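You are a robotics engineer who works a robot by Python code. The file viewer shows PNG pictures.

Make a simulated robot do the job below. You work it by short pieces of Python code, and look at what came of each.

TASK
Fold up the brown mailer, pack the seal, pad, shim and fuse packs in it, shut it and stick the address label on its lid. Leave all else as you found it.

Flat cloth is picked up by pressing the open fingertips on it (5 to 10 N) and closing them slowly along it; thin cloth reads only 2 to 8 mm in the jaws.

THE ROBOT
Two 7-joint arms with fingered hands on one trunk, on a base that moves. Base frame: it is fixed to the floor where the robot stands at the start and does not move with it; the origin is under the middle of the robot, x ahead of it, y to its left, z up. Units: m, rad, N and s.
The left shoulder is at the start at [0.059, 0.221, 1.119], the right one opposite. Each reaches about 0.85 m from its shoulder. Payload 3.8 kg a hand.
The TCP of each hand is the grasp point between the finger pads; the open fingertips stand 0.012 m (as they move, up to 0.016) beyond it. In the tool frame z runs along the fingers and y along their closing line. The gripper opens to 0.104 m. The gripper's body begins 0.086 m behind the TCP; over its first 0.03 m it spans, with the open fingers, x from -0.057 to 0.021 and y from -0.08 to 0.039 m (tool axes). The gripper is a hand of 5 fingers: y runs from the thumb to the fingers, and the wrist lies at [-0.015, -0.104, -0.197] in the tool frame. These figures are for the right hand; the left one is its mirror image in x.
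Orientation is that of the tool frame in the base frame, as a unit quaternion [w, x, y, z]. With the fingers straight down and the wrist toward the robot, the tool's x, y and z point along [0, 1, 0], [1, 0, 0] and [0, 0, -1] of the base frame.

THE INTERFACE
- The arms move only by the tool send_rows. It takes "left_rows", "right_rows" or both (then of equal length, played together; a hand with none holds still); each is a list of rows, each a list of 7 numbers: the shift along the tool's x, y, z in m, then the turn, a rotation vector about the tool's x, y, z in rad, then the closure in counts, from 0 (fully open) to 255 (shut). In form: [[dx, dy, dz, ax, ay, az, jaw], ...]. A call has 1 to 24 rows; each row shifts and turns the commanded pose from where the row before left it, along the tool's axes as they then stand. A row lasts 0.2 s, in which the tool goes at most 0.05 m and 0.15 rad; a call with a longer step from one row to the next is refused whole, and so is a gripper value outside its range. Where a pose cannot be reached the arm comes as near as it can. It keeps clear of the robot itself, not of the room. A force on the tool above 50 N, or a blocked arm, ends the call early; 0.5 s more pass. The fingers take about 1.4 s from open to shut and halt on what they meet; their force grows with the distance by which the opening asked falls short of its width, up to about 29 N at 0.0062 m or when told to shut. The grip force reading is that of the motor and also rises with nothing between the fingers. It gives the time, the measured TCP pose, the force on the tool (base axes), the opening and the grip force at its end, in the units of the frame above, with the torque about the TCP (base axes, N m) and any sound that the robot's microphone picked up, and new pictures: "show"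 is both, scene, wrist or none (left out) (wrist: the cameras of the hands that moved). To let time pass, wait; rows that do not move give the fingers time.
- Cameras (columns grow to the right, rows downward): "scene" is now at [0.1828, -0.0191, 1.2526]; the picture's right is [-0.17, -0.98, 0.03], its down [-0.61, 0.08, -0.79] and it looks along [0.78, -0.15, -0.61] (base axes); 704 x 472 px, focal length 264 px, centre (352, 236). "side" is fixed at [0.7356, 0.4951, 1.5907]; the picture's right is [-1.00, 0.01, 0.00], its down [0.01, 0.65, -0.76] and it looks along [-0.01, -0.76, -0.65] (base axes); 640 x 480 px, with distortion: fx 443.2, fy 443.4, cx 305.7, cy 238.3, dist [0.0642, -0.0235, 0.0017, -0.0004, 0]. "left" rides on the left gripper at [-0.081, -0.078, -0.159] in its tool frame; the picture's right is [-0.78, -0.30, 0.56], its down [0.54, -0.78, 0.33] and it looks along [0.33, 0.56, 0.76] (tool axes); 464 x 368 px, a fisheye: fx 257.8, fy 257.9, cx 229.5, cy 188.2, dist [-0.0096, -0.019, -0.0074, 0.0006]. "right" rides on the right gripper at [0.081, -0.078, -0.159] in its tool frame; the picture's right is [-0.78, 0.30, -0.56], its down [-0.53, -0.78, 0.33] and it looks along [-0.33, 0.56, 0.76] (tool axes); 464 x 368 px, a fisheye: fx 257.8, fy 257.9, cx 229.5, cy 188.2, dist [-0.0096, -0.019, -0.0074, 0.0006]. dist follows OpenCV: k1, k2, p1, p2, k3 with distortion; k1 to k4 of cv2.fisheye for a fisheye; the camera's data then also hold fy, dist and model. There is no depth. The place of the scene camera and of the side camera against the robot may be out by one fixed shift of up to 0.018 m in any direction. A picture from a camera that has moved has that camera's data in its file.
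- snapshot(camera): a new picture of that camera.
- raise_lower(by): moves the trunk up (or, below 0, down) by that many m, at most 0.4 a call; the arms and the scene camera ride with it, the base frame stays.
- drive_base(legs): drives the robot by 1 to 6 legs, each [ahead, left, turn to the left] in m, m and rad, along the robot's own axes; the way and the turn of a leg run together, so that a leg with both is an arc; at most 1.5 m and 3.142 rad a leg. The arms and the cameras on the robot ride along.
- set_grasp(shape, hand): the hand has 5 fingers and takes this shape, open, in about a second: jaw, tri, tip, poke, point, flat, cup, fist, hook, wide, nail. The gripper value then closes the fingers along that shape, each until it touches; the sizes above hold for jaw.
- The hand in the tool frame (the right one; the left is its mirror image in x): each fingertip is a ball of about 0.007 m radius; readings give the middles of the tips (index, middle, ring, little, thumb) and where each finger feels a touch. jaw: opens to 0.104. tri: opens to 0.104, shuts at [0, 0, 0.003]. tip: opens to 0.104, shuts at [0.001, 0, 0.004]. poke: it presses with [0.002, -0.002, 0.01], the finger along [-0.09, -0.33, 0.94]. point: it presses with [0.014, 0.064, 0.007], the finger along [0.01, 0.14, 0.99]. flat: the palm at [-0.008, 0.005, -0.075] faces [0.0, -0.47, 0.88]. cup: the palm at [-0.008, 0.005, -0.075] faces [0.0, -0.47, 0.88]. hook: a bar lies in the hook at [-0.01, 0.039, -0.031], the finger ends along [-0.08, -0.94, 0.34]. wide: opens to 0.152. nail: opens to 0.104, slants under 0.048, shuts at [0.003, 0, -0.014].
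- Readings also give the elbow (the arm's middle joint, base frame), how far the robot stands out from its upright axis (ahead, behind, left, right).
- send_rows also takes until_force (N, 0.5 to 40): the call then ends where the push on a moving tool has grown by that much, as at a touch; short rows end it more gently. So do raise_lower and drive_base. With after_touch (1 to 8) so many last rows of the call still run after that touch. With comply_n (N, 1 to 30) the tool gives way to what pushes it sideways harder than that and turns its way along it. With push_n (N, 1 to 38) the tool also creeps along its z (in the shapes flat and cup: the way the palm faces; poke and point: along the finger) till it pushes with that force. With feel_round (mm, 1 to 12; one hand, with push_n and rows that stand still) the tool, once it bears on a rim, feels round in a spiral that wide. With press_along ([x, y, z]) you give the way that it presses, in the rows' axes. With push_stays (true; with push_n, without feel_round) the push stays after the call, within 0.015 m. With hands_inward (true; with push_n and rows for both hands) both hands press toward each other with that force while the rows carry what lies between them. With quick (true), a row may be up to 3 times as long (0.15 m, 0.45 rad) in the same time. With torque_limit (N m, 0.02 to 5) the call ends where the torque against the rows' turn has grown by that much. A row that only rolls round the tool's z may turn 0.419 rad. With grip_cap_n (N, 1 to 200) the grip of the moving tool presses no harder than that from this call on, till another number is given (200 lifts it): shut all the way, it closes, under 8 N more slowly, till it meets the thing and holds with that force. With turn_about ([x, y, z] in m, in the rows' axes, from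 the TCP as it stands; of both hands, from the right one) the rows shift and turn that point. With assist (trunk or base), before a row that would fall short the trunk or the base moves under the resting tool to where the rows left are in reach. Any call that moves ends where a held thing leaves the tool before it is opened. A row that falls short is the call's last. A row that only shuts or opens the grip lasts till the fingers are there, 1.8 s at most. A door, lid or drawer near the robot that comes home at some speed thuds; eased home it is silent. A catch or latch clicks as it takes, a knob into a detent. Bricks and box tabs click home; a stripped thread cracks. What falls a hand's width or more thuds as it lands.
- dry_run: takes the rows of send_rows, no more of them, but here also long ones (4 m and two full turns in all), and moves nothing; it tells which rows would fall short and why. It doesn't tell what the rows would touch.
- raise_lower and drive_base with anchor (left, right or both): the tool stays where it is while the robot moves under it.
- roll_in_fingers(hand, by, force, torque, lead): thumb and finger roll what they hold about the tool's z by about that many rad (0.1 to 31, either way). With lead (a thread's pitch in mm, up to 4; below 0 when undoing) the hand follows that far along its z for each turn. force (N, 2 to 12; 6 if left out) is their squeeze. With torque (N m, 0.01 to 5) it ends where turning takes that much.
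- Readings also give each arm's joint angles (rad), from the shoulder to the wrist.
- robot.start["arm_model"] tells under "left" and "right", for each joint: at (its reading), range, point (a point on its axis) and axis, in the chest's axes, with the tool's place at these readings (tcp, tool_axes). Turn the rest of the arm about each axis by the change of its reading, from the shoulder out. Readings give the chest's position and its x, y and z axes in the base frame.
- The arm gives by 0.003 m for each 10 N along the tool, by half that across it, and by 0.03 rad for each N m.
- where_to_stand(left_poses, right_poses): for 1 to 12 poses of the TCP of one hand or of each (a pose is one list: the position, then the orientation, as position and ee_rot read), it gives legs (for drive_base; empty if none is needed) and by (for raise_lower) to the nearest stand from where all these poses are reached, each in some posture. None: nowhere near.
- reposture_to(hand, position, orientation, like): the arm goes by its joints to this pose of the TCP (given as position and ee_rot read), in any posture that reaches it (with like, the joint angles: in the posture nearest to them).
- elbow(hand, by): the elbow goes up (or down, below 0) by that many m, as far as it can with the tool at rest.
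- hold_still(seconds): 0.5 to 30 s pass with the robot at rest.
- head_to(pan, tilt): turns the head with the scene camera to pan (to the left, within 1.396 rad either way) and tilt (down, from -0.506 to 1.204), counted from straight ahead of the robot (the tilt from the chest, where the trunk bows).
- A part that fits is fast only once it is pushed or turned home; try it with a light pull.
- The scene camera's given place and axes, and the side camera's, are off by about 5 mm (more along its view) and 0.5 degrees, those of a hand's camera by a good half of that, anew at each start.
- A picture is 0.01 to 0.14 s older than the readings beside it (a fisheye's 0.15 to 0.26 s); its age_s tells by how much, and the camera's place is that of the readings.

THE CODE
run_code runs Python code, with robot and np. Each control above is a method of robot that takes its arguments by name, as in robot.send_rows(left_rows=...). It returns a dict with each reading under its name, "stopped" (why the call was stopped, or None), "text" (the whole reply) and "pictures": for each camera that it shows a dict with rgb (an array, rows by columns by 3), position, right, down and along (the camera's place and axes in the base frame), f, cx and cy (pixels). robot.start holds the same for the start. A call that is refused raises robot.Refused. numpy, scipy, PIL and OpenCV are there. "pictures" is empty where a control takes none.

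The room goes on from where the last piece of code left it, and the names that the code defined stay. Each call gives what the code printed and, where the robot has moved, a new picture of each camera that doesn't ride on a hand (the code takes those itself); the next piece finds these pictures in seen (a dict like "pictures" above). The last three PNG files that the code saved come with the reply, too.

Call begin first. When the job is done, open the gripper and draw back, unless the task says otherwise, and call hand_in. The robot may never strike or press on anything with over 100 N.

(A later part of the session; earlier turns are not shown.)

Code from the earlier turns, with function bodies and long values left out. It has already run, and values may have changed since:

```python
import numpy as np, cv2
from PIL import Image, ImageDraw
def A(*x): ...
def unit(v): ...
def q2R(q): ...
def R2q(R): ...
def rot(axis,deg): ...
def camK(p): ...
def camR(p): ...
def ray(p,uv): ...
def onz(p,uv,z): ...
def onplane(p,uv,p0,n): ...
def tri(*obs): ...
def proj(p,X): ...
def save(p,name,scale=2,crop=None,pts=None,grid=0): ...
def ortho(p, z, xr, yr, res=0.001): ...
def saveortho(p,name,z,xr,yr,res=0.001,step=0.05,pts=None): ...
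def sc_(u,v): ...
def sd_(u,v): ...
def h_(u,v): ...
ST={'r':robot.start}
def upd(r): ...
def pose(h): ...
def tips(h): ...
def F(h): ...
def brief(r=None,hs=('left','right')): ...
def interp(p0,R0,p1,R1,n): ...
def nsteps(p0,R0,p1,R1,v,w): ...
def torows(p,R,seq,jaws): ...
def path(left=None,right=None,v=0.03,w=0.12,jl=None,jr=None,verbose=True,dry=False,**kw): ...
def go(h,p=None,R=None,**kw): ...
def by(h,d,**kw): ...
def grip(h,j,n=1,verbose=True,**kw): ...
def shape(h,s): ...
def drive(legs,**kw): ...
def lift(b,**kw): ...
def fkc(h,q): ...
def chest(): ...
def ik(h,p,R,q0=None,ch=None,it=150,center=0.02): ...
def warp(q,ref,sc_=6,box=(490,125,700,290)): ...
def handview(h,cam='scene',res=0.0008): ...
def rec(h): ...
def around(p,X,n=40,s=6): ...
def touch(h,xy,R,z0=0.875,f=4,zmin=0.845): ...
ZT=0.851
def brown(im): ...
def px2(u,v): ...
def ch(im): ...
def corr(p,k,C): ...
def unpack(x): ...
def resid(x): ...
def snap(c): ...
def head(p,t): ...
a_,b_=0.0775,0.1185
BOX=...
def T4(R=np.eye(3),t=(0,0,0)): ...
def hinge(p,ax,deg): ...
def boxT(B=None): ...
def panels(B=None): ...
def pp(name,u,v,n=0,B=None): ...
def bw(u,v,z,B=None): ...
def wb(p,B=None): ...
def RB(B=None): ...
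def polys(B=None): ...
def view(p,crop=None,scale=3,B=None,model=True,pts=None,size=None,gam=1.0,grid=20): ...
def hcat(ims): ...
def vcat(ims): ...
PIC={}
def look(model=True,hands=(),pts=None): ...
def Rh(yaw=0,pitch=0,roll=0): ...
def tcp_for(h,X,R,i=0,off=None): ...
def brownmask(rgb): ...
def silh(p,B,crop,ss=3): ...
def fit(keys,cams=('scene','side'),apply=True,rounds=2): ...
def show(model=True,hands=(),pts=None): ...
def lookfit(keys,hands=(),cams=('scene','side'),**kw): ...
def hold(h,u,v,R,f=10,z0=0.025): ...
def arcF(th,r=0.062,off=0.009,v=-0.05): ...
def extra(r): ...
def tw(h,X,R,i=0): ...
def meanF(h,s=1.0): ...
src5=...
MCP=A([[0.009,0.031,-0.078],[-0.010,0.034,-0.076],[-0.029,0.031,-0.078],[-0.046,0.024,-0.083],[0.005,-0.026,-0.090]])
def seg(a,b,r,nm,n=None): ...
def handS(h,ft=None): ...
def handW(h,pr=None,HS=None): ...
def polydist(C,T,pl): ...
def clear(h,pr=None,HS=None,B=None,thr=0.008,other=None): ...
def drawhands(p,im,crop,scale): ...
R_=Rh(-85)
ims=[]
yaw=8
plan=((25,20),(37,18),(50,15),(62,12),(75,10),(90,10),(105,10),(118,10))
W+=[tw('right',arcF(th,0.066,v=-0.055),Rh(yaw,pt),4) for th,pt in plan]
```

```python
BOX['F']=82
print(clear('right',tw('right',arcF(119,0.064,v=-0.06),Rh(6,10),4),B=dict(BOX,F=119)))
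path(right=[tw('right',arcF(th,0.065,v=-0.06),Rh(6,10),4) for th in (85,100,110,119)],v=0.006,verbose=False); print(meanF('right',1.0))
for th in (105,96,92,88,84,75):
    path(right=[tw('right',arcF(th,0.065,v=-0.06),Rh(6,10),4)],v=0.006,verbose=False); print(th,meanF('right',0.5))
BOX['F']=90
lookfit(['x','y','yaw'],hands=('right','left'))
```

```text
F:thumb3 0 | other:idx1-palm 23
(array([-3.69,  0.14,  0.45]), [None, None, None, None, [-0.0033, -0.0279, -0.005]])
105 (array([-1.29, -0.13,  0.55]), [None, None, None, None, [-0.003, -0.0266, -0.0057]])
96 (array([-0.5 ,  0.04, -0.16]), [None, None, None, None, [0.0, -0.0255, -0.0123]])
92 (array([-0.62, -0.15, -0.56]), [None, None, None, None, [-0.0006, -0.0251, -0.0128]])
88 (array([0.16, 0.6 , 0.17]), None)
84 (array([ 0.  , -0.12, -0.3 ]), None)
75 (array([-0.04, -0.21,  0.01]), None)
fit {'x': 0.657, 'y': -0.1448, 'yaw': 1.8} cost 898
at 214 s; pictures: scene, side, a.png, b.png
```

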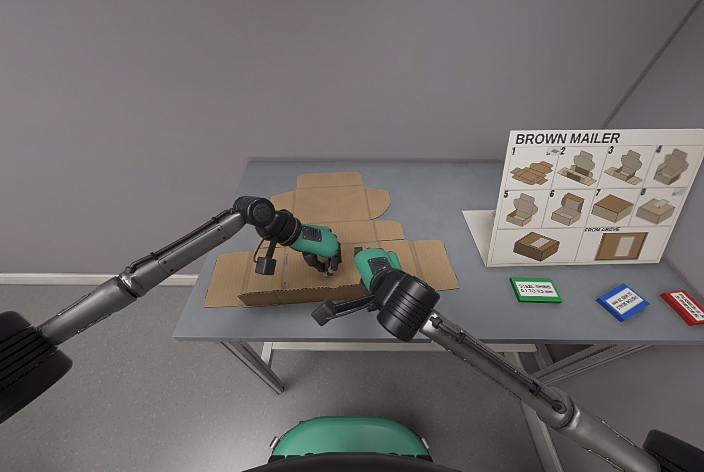

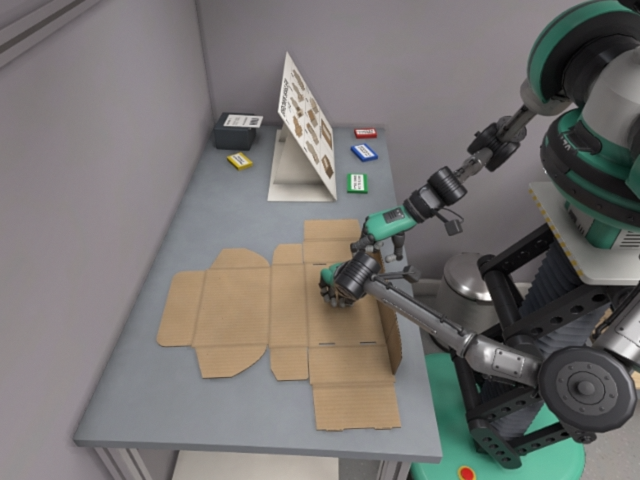

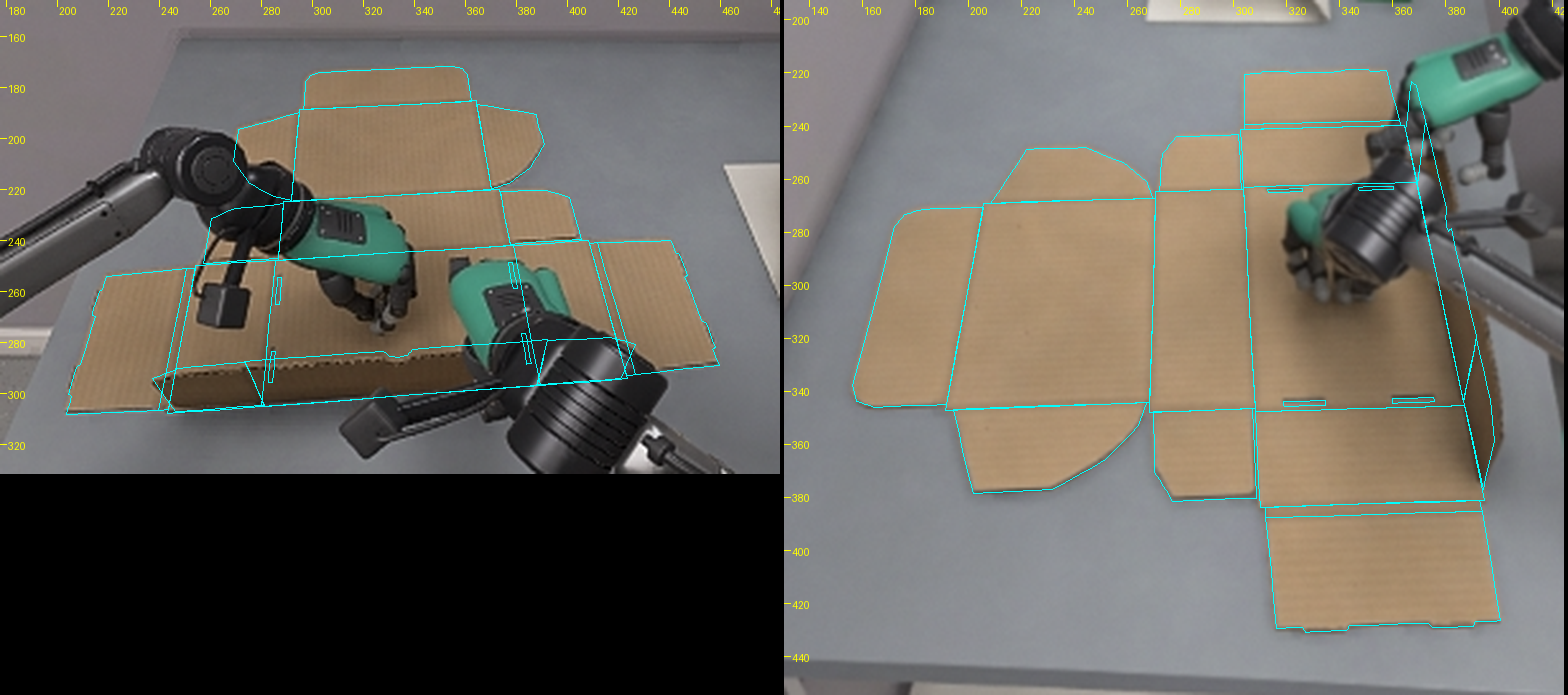

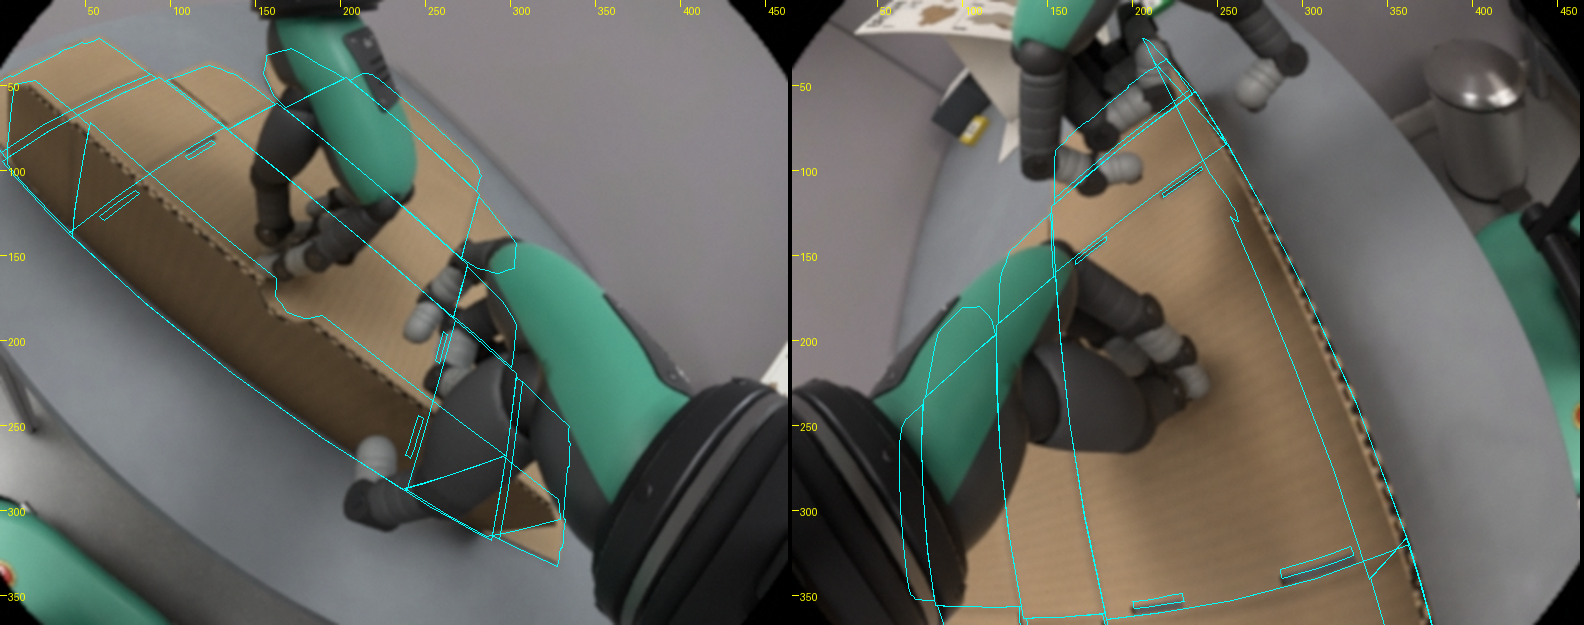

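```python
path(right=[tw('right',arcF(th,0.064,v=-0.06),Rh(6,8),4) for th in (90,105,116,126)],v=0.006,verbose=False); print(meanF('right',1.0))
path(right=[tw('right',arcF(th,0.065,v=-0.06),Rh(6,10),4) for th in (110,95,78)],v=0.008,verbose=False)
upd(robot.hold_still(seconds=5))
BOX['F']=89
lookfit(['x','y','yaw'],hands=('right','left'))
```

```text
(array([-3.72, -0.41,  0.75]), [None, None, None, None, [-0.0031, -0.0272, -0.0049]])
fit {'x': 0.6579, 'y': -0.1448, 'yaw': 1.8} cost 699
at 224 s; pictures: scene, side, a.png, b.png
```

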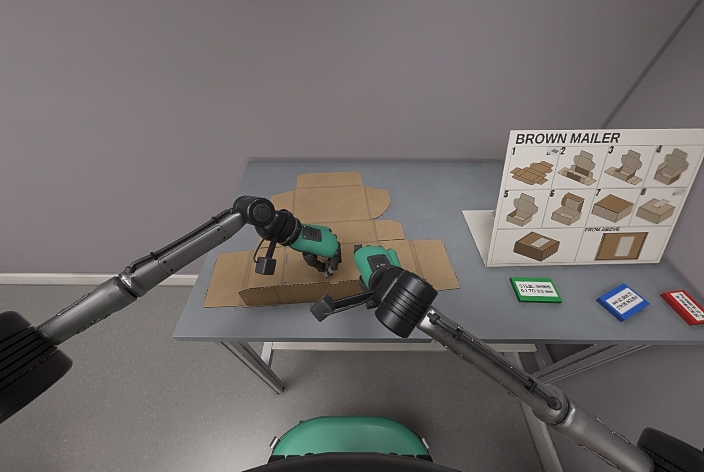

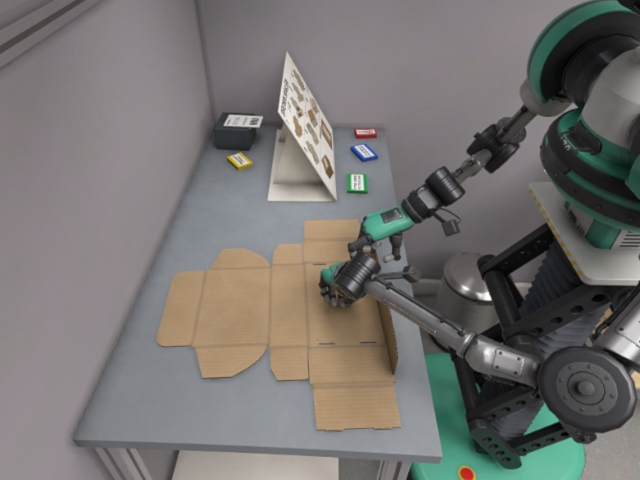

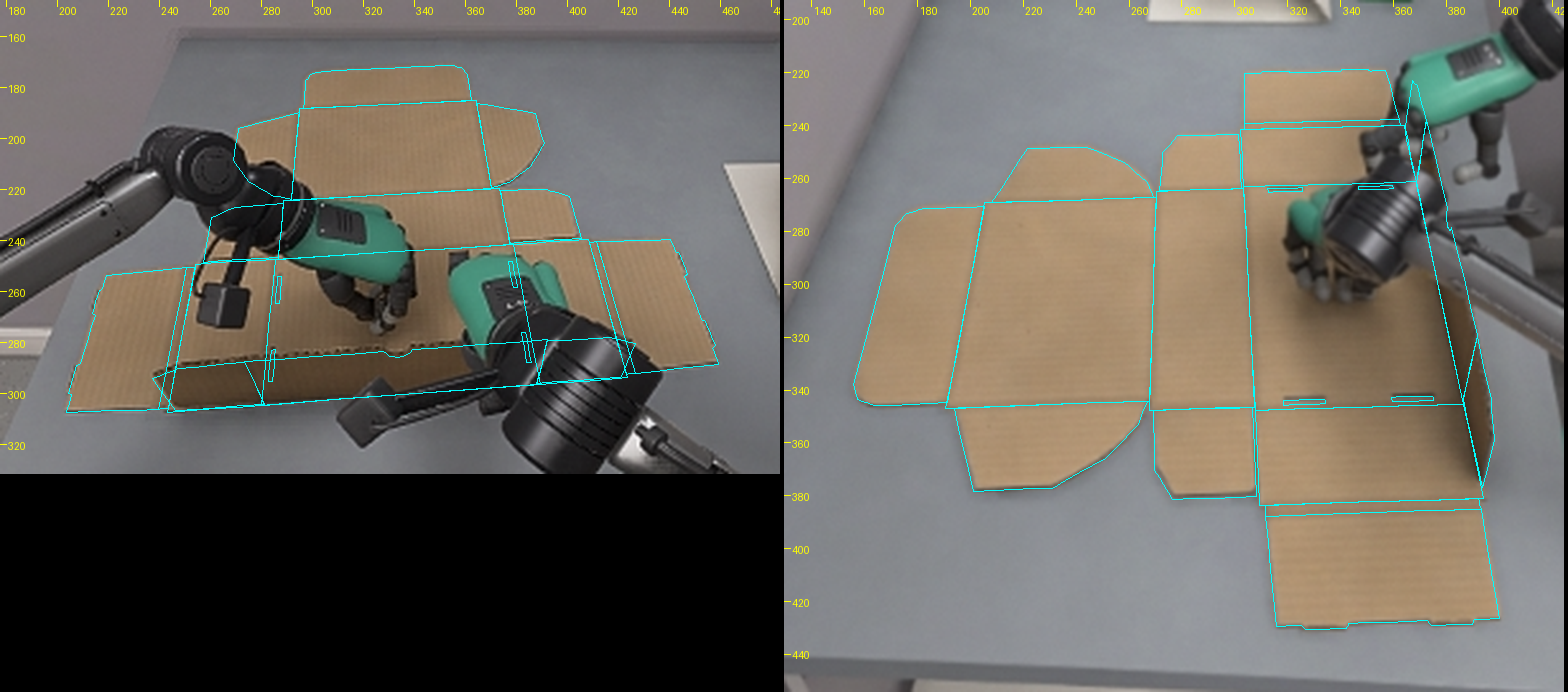

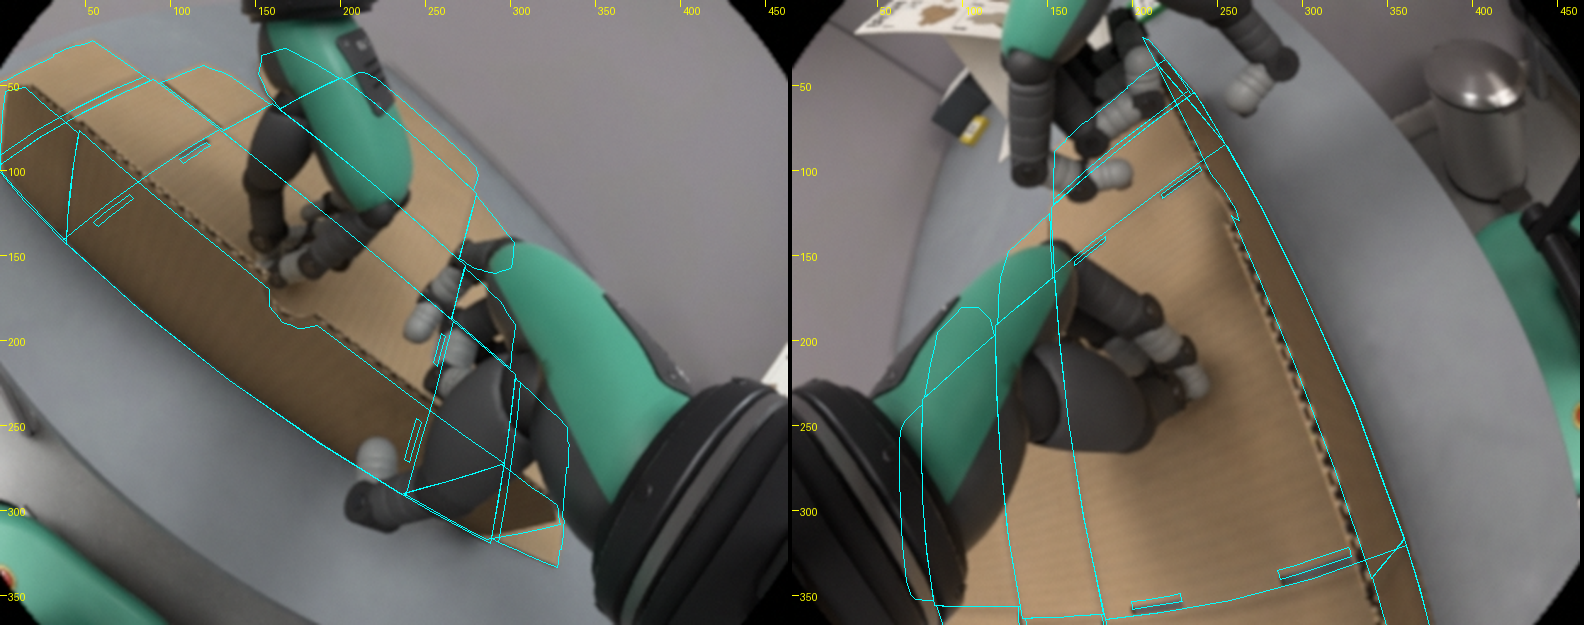

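```python
BOX['F']=90.5
by('right',[-0.01,0,0.05],verbose=False)
by('left',[0,0,0.10],verbose=False)
path(left=[(bw(0.0,0.22,0.13),Rh(-60))],right=[(bw(-0.06,-0.12,0.13),Rh(45))])
shape('left','nail'); grip('left',135,verbose=False); shape('right','jaw'); grip('right',232,verbose=False)
print(ST['r']['right_fingertips'],ST['r']['right_finger_gap'])
drive([[0.05,0,0]])
far=(np.array([[9.,9,9]]),A([0.01]),['none'])
for u,v,yaw in ((-0.03,-0.01,45),(-0.035,-0.02,60),(-0.025,-0.02,30),(-0.04,-0.03,70)):
    pr=(bw(u,v,0.013),Rh(yaw)); print(u,v,yaw,clear('right',pr,B=dict(BOX,B=120,LID=6),other=far,thr=0.015),ik('right',*pr)[0])
for yaw in (-50,-70,-90):
    w=tw('left',bw(0.205,0.175,0.01),Rh(yaw,12),4); print(yaw,ik('left',*w)[:4],clear('left',w))
```

```text
L [0.6554 0.0718 0.9806] err [ 0.0044 -0.0033 -0.0004] ang 0.4 F [0.2, 0.2, 0.1] gap 0.0 gf 29.0
R [ 0.6009 -0.2664  0.9827] err [-0.0008  0.0002  0.0017] ang 0.3 F [-0.6, 0.6, -0.1] gap 0.049 gf 0.1
[[0.0066, 0.0119, 0.004], [-0.0112, 0.0121, 0.0045], [-0.0276, 0.0119, -0.0003], [-0.0428, 0.0146, -0.0121], [0.0002, -0.0135, 0.003]] 0.0077
base [0.256, -0.1631, -0.053] [0.505, 0.357, 0.564, 0.484]
-0.03 -0.01 45 base:mid3 -2,idx3 -2,thumb3 -1 | F:thumb1 8,thumb2 13 | B:lit1 2,lit2 4,ring1 10 | LID:palm -18,lit1 -11,flange -11 | TUCK:wrist -26,flange -14 | WR:flange 3,wrist 7 | table:mid3 0 | other:palm-none 14740 [ 0.4228  0.4995 -0.9879  1.944   0.4816 -1.0825  0.2006]
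-0.035 -0.02 60 base:mid3 -2,idx3 -2,thumb3 -1 | F:thumb1 8,thumb2 13 | B:lit1 7,lit2 9 | LID:flange -24,palm -18,lit1 -10 | TUCK:flange -26,wrist -21 | WR:flange -20,wrist 2 | table:mid3 0 | other:palm-none 14744 [ 0.4733  0.5549 -0.9837  1.9105  0.7553 -1.0348 -0.1387]
-0.025 -0.02 30 base:mid3 -2,idx3 -2,thumb3 -1 | F:thumb1 8,thumb2 13 | B:lit1 1,lit2 3,ring1 5 | LID:palm -18,lit1 -11,ring1 -6 | TUCK:wrist -15,flange -5 | table:mid3 0 | other:palm-none 14743 [ 0.3629  0.4705 -0.9681  1.9772  0.2605 -1.1663  0.4765]
-0.04 -0.03 70 base:mid3 -2,idx3 -2,thumb3 -1 | F:thumb1 7,thumb2 13 | B:lit1 13 | LID:flange -30,palm -14,lit1 -5 | TUCK:flange -25,wrist -11 | WR:flange -28,wrist 4,palm 12 | table:mid3 0 | other:palm-none 14748 [ 0.5102  0.5892 -0.988   1.883   0.9385 -1.0358 -0.3729]
-50 (array([ 0.7027,  0.5031, -0.5972,  0.9935,  1.3914, -0.8194, -0.9413]), np.float64(3.033399173397669e-08), np.float64(5.569898092760691e-06), np.float64(0.9045343117895941)) WL:thumb3 2 | table:thumb3 2 | other:cam-idx1 246
-70 (array([ 0.8667,  0.3802, -0.5446,  0.6479,  1.5209, -1.122 , -1.4369]), np.float64(4.284139313209281e-07), np.float64(5.873956320541946e-05), np.float64(0.6129747201831042)) WL:thumb3 2 | table:thumb3 2 | other:palm-mid1 277
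-90 (array([ 1.0667,  0.2745, -0.6506,  0.2849,  1.589 , -1.379 , -1.8221]), np.float64(0.018062164853224594), np.float64(0.7011061125975693), np.float64(0.25)) WL:thumb3 2 | table:thumb3 2 | other:idx1-mid1 256
at 236 s; pictures: scene, side
```

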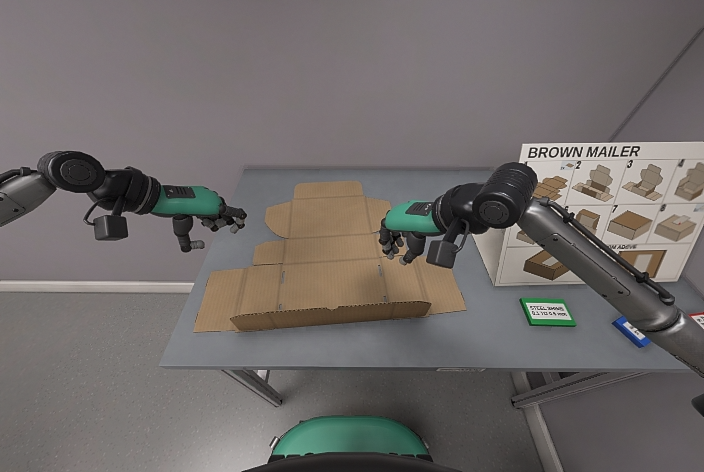

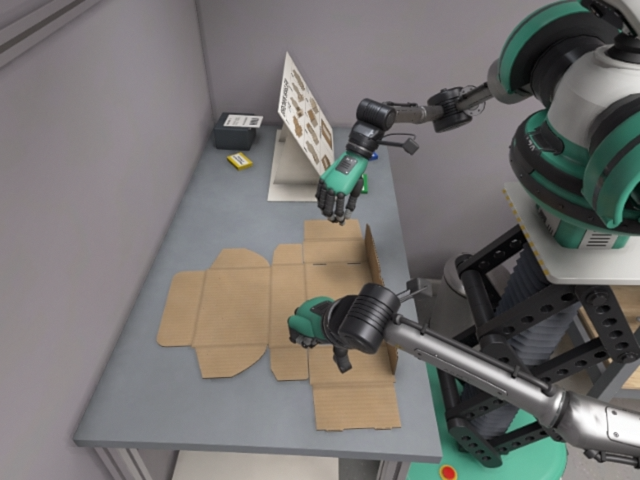

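```python
lookfit(['x','y','yaw'])
hold('right',-0.015,0.0,Rh(45),f=18,z0=0.10)
print(ST['r']['right_fingertips'])
R_=Rh(-55,12)
wp=A(0.1555+0.048,0.107+0.058); dirn=A(np.cos(np.radians(-55)),np.sin(np.radians(-55)))
def TP(s,z): return bw(*(wp+dirn*s),z)
path(left=[tw('left',TP(-0.022,0.10),R_,4),tw('left',TP(-0.022,0.022),R_,4)])
path(left=[tw('left',TP(-0.022,0.0),R_,4)],v=0.002,until_force=2.5)
print(wb(tips('left')))
lookfit(['x','y','yaw'],hands=('left','right'))
```

```text
fit {'x': 0.6578, 'y': -0.1447, 'yaw': 1.8} cost 644
hold [-0.0152  0.0014  0.0142] [-3.6 -3.3 18.8]
[[0.0055, 0.0117, 0.004], [-0.0104, 0.0114, 0.0041], [-0.0276, 0.0119, -0.0003], [-0.0428, 0.0146, -0.0121], [-0.0002, -0.0143, 0.003]]
  >> right_still pressing with: 18
  >> right_touch: [-, -, -, -, [0.0031, -0.0154, 0.0124]]
L [0.8627 0.0167 0.8692] err [-0.0017 -0.0003  0.0032] ang 0.2 F [0.8, -0.5, 0.5] gap 0.0488 gf 0.0
  >> left_touch: [-, -, -, -, [0.0042, -0.0363, -0.0059]]
  >> right_still pressing with: 18
  >> right_touch: [[0.0084, 0.0075, 0.0091], -, -, -, -]
  >> stopped in row 11 (left hand): the force on the tool changed by as much as was asked; the commanded pose now lies on the row's line, as far along as the tool got
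L [0.8663 0.0179 0.851 ] err [0.0019 0.0009 0.007 ] ang 0.4 F [-0.8, -0.7, 1.2] gap 0.0493 gf 0.0
[[0.2288 0.1325 0.0196]
 [0.2134 0.1723 0.0448]
 [0.2229 0.1852 0.0524]
 [0.2314 0.1936 0.0591]
 [0.1928 0.1838 0.007 ]]
fit {'x': 0.6578, 'y': -0.1447, 'yaw': 1.8} cost 2356
at 252 s; pictures: scene, side, a.png, b.png
```

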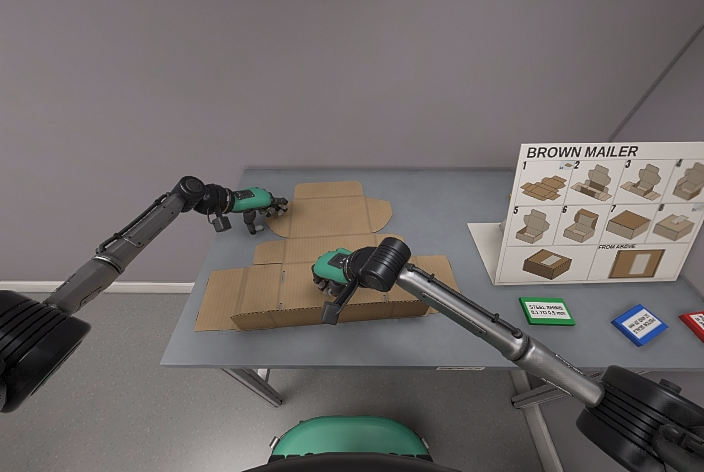

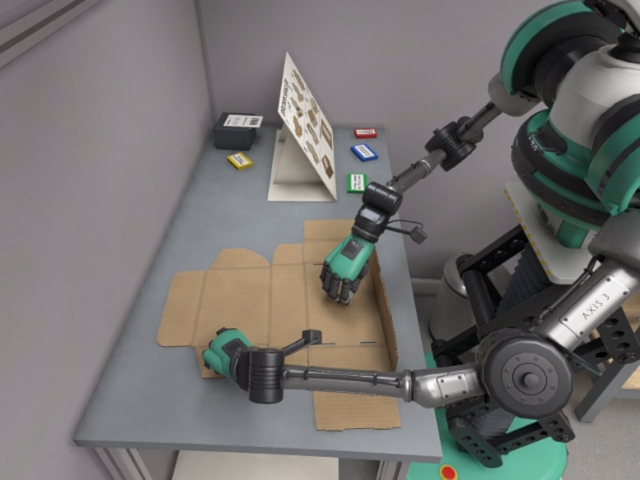

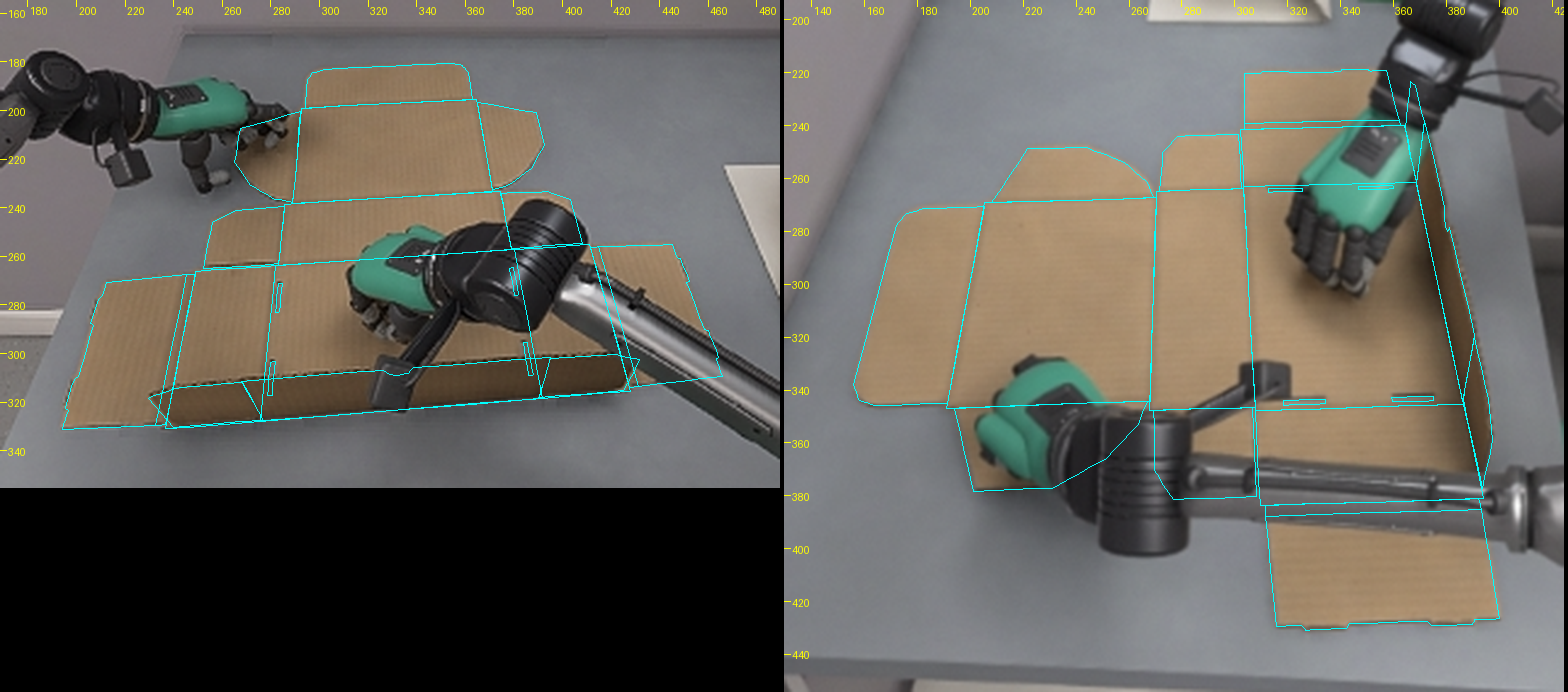

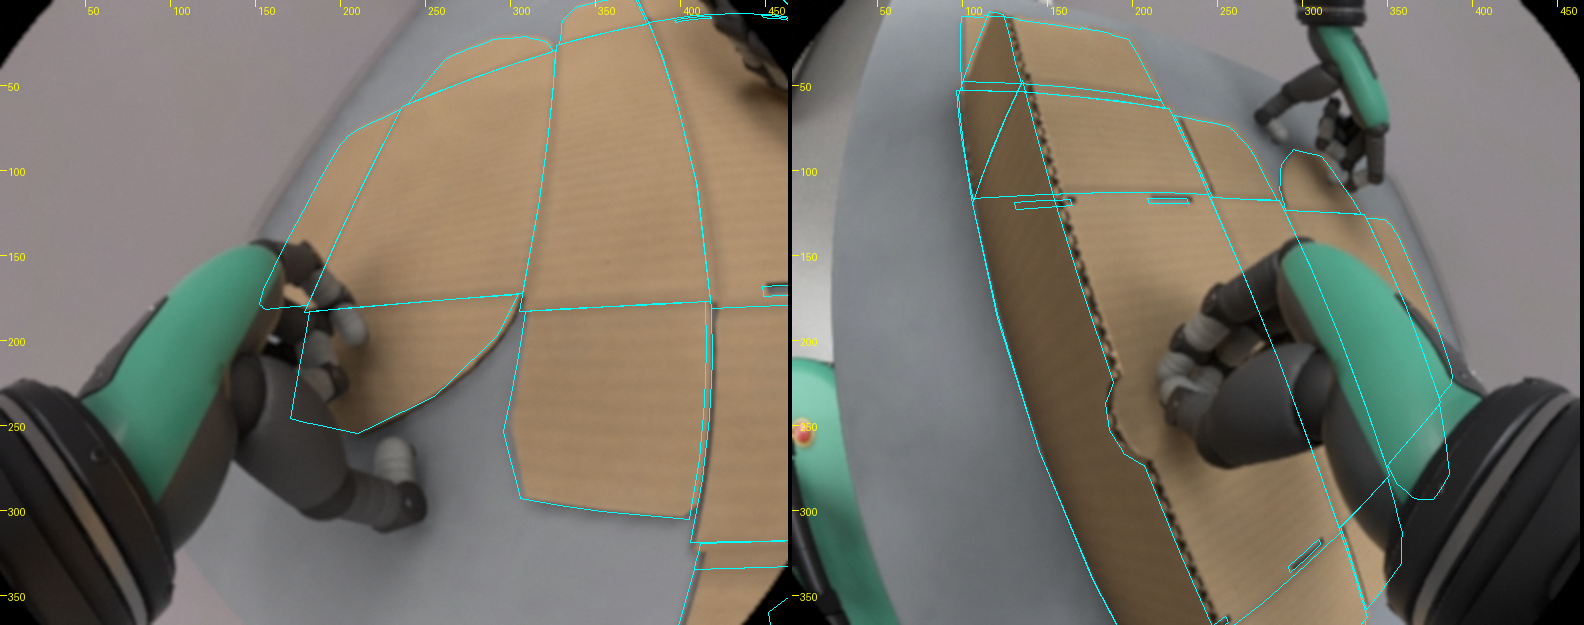

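```python
dw=RB()@A(dirn[0],dirn[1],0); pa=[float(x) for x in R_.T@A(0,0,-1)]
for i in range(6):
    r=go('left',pose('left')[0]+dw*(0.008 if i==0 else 0.004),R_,v=0.002,push_n=2.5,press_along=pa,verbose=False)
    t=wb(tips('left')[4]); print(np.dot(t[:2]-wp,dirn).round(4),t[2].round(4),F('left'),r.get('left_touch'),r['left_fingertips'][4])
    if -np.dot(F('left'),dw)>4: break
look(hands=('left','right'))
```

```text
-0.0136 0.0064 [-0.6  0.3  1.5] [None, None, None, None, [0.0036, -0.0348, -0.0068]] [-0.001, -0.0325, -0.0141]
-0.0103 0.005 [-0.5 -0.1  4.2] [None, None, None, None, [0.003, -0.0362, -0.0057]] [-0.0002, -0.033, -0.0134]
-0.0067 0.0062 [-1.2  1.5  2. ] [None, None, None, None, [0.0019, -0.0331, -0.0077]] [0.0002, -0.0317, -0.013]
-0.0036 0.0061 [-1.6  2.4  0.3] [None, None, None, None, [0.0021, -0.0311, -0.006]] [-0.001, -0.0331, -0.014]
0.0029 0.0068 [-2.2  1.8  2.9] [None, None, None, None, [0.0028, -0.0321, -0.0059]] [-0.0006, -0.0317, -0.0131]
0.004 0.0063 [-2.6  2.9  4.4] [None, None, None, None, [0.0019, -0.0317, -0.006]] [-0.001, -0.0333, -0.0129]
at 258 s; pictures: scene, side, a.png, b.png
```

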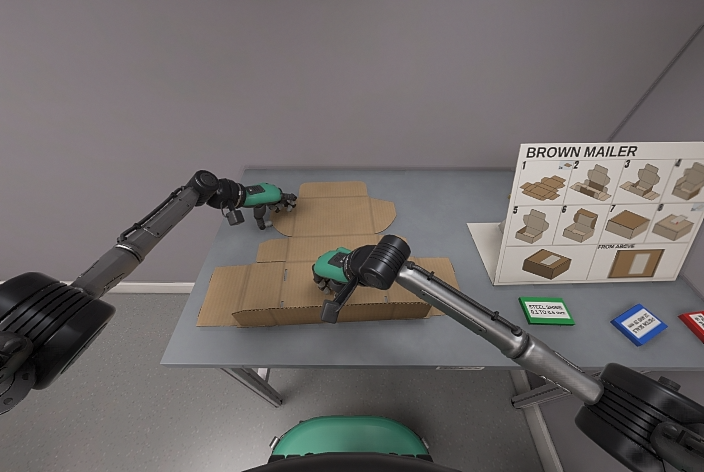

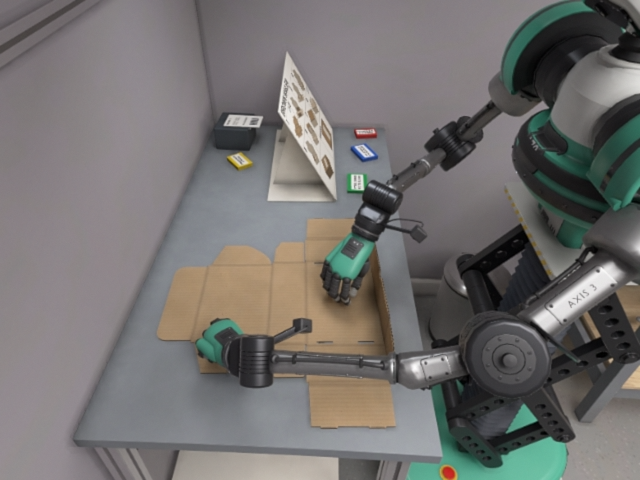

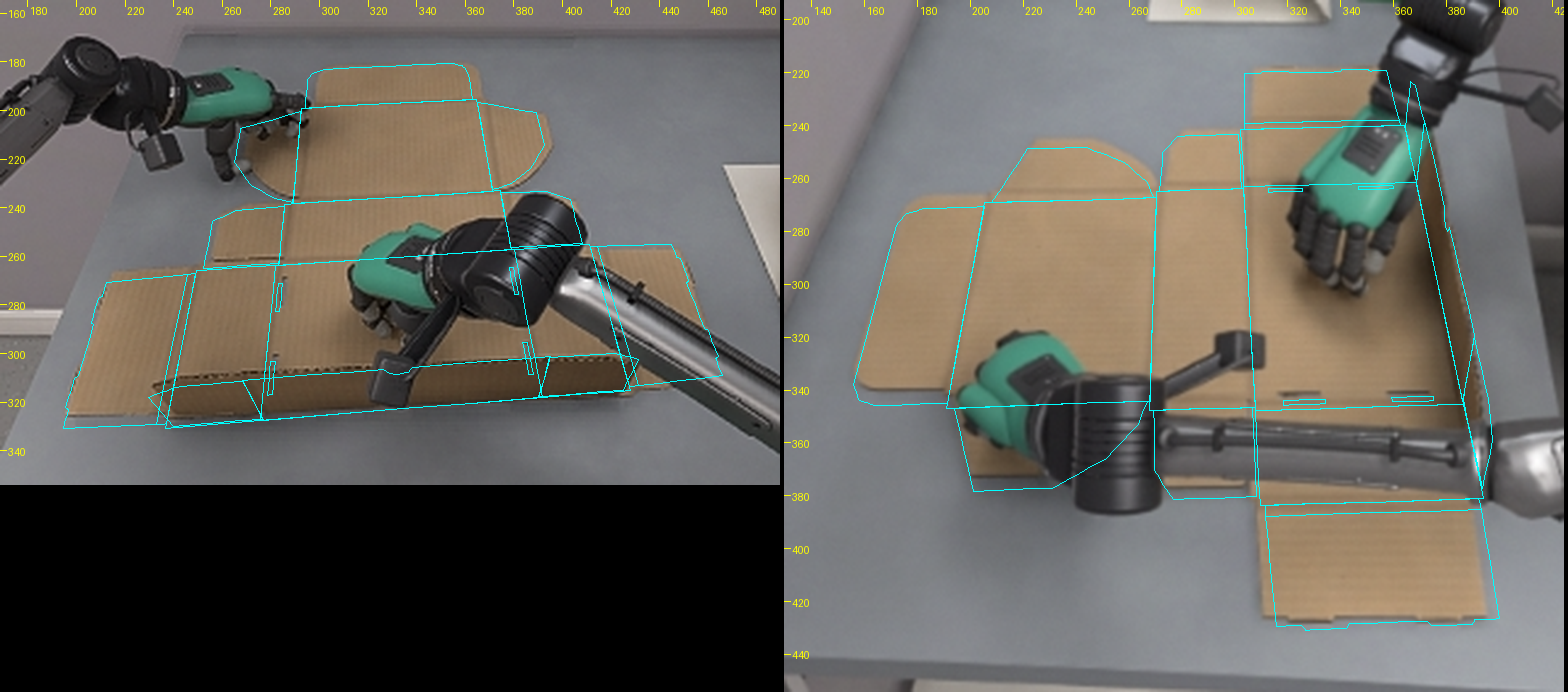

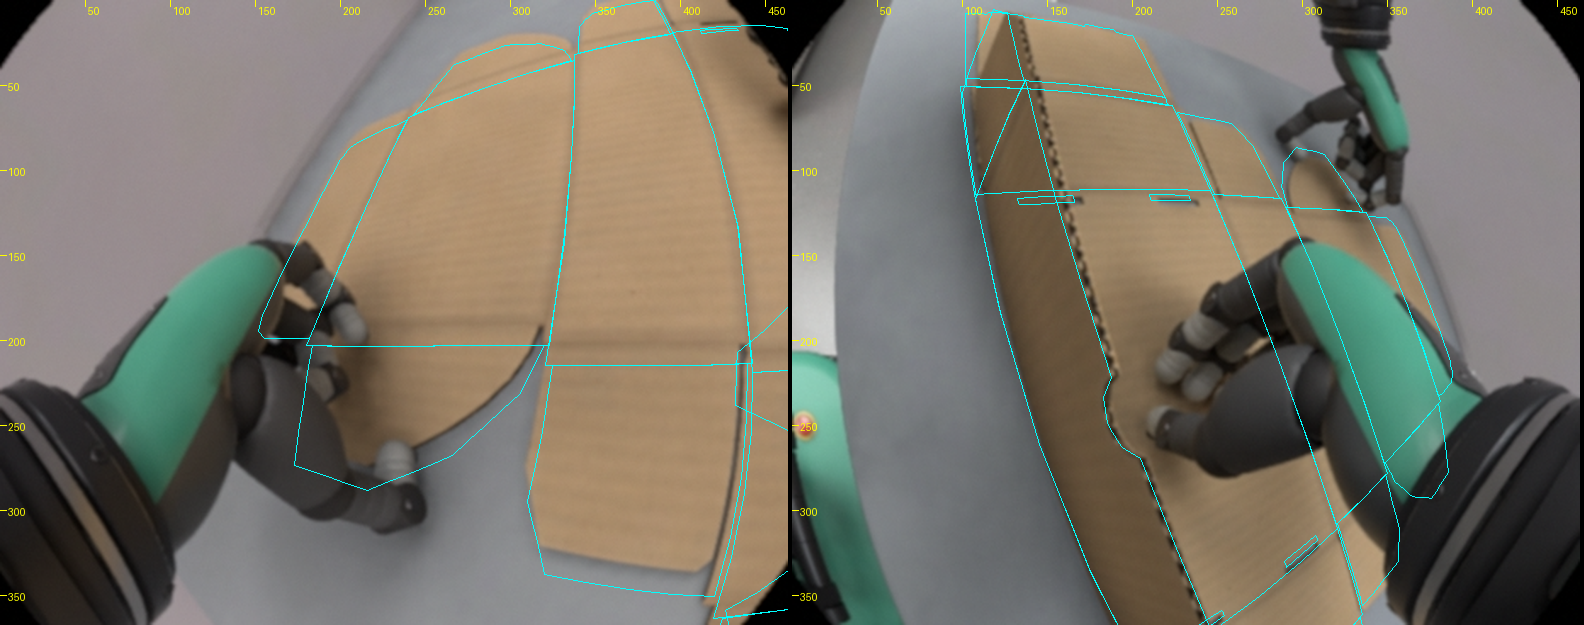

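```python
print(F('right'),wb(tips('right')),ST['r']['right_fingertips'],ST['r'].get('right_touch'),wb(pose('right')[0]))
go('left',pose('left')[0]-dw*0.012+A(0,0,0.006),R_,v=0.004)
BOX['yaw']=0
lookfit(['x','y','yaw'],hands=('left','right'))
save(PIC['left'],'c.png',8,(190,230,270,320))
```

```text
[ 0.6 -0.4 18.7] [[-0.0091  0.0154  0.01  ]
 [ 0.003   0.0033  0.0106]
 [ 0.0144 -0.0082  0.0152]
 [ 0.027  -0.0171  0.027 ]
 [-0.0234 -0.008   0.0117]] [[0.0057, 0.0118, 0.0048], [-0.0114, 0.0119, 0.0042], [-0.0276, 0.0119, -0.0003], [-0.0428, 0.0146, -0.0121], [-0.0008, -0.0148, 0.0031]] [None, None, None, None, [0.0029, -0.0176, 0.0122]] [-0.0135  0.003   0.0148]
  >> right_still pressing with: 18
  >> right_touch: [[0.0109, 0.0116, 0.0124], -, -, -, [0.0021, -0.0159, 0.0119]]
L [0.8777 0.0056 0.8567] err [ 0.0026 -0.0013 -0.0009] ang 0.3 F [0.2, -0.6, 0.3] gap 0.0489 gf 0.1
fit {'x': 0.658, 'y': -0.1479, 'yaw': -0.1} cost 2527
at 260 s; pictures: scene, side, a.png, b.png, c.png
```

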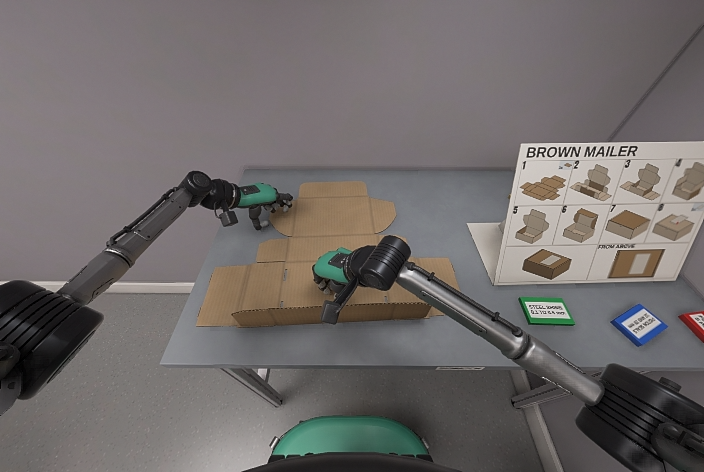

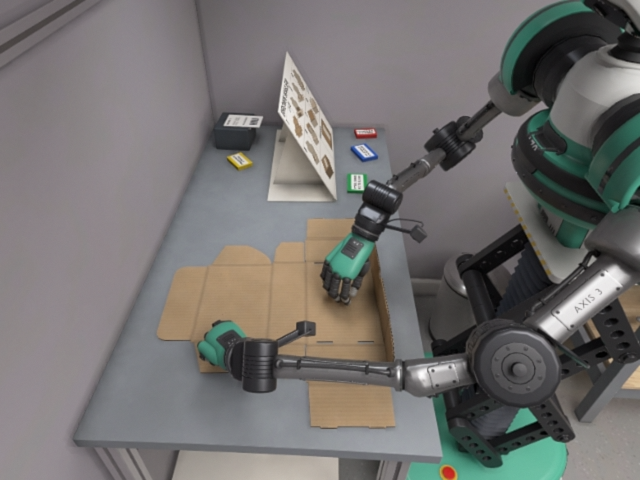

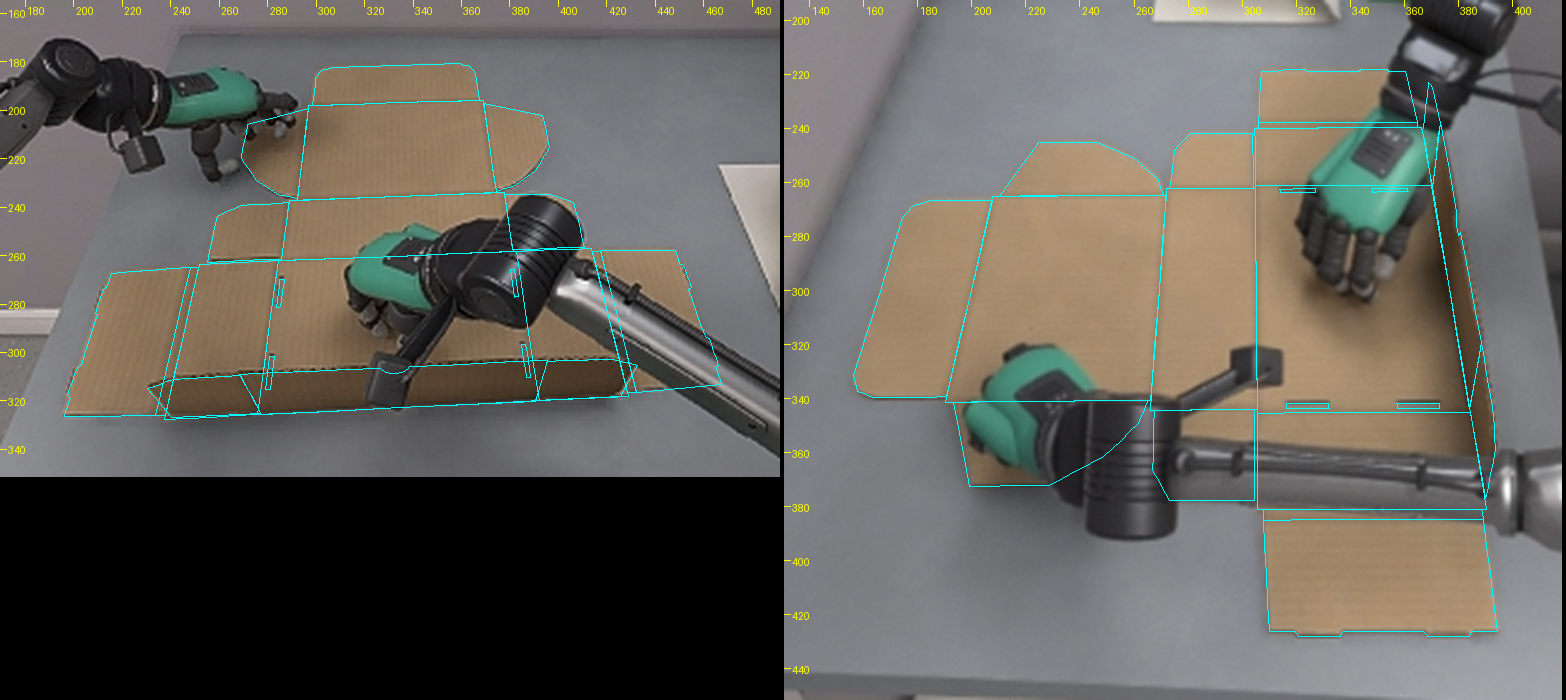

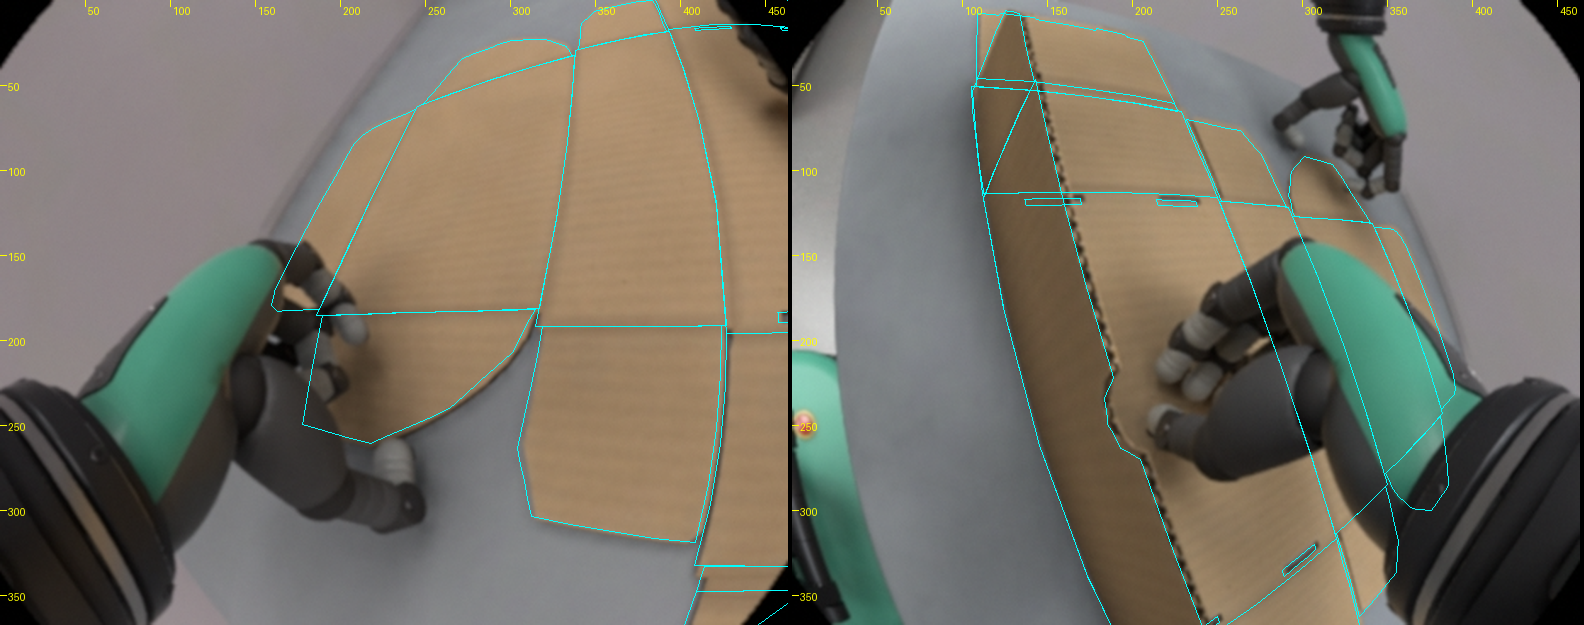

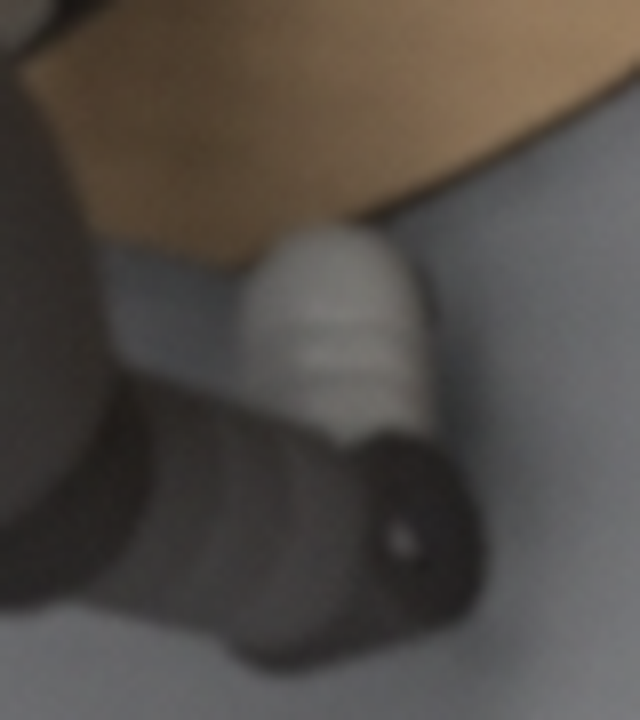

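```python
def TP(s,z): return bw(*(wp+dirn*s),z)
RL=Rh(-60,27)
path(left=[tw('left',TP(-0.028,0.02),Rh(-60,15),4),tw('left',TP(-0.028,0.0105),RL,4)],v=0.005,until_force=3)
by('right',[0,0,0.11],verbose=False)
grip('right',160,verbose=False)
RR=Rh(0,0)
print(ik('right',bw(-a_,-0.04,0.058),RR)[:4])
path(right=[(bw(-a_,-0.04,0.115),RR),(bw(-a_,-0.04,0.058),RR)],v=0.015)
print(clear('right'),clear('left'))
r=grip('right',255,grip_cap_n=12); print(wb(tips('right')))
lookfit(['x','y','yaw'],hands=('left','right'))
```

```text
>> left_touch: [-, -, -, -, [0.0015, -0.0573, -0.0143]]
  >> right_still pressing with: 18
  >> right_touch: [[0.0105, 0.0112, 0.0121], -, -, -, [0.0036, -0.0163, 0.0123]]
L [0.8642 0.0087 0.8637] err [ 0.0004 -0.0014  0.0005] ang 0.1 F [0.3, -0.3, 2.0] gap 0.0489 gf 0.0
(array([ 0.0559,  0.2897, -0.8641,  2.2242, -0.2753, -1.5821,  0.8124]), np.float64(4.2620758572469656e-08), np.float64(8.242129865151502e-06), np.float64(0.2891126836263531))
  >> left_touch: [-, -, -, -, [0.003, -0.0564, -0.0138]]
R [ 0.5794 -0.1892  0.9066] err [-0.001  -0.0014 -0.0024] ang 0.7 F [1.0, -0.8, -0.2] gap 0.0372 gf 0.1
other:palm-cam 254 table:thumb2 -4 | other:cam-palm 254
R [0.5795, -0.1892, 0.9065] F [-0.1, -0.8, -0.3] gap 0.0 gf 12.3 jaw q [0.234, 0.421, -1.011, 2.224, -0.159, -1.611, 0.995]
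  >> left_mean force: [-0.19, -0.14, 2.87]
  >> left_touch: [-, -, -, -, [0.0019, -0.0554, -0.0147]]
  >> right_mean force: [0.17, 0.08, 0.28]
  >> right_touch: [[0.0072, 0.0004, 0.0049], [-0.011, -0.001, 0.0035], [-0.0284, -0.0016, 0.0012], [-0.0419, -0.0034, -0.0102], [0.0001, -0.0044, 0.0031]]
[[-0.0744 -0.0345  0.0502]
 [-0.0736 -0.0529  0.0523]
 [-0.0747 -0.0694  0.0547]
 [-0.0751 -0.0835  0.0679]
 [-0.0871 -0.0418  0.0524]]
fit {'x': 0.6577, 'y': -0.1479, 'yaw': -0.3} cost 1930
at 268 s; pictures: scene, side, a.png, b.png
```

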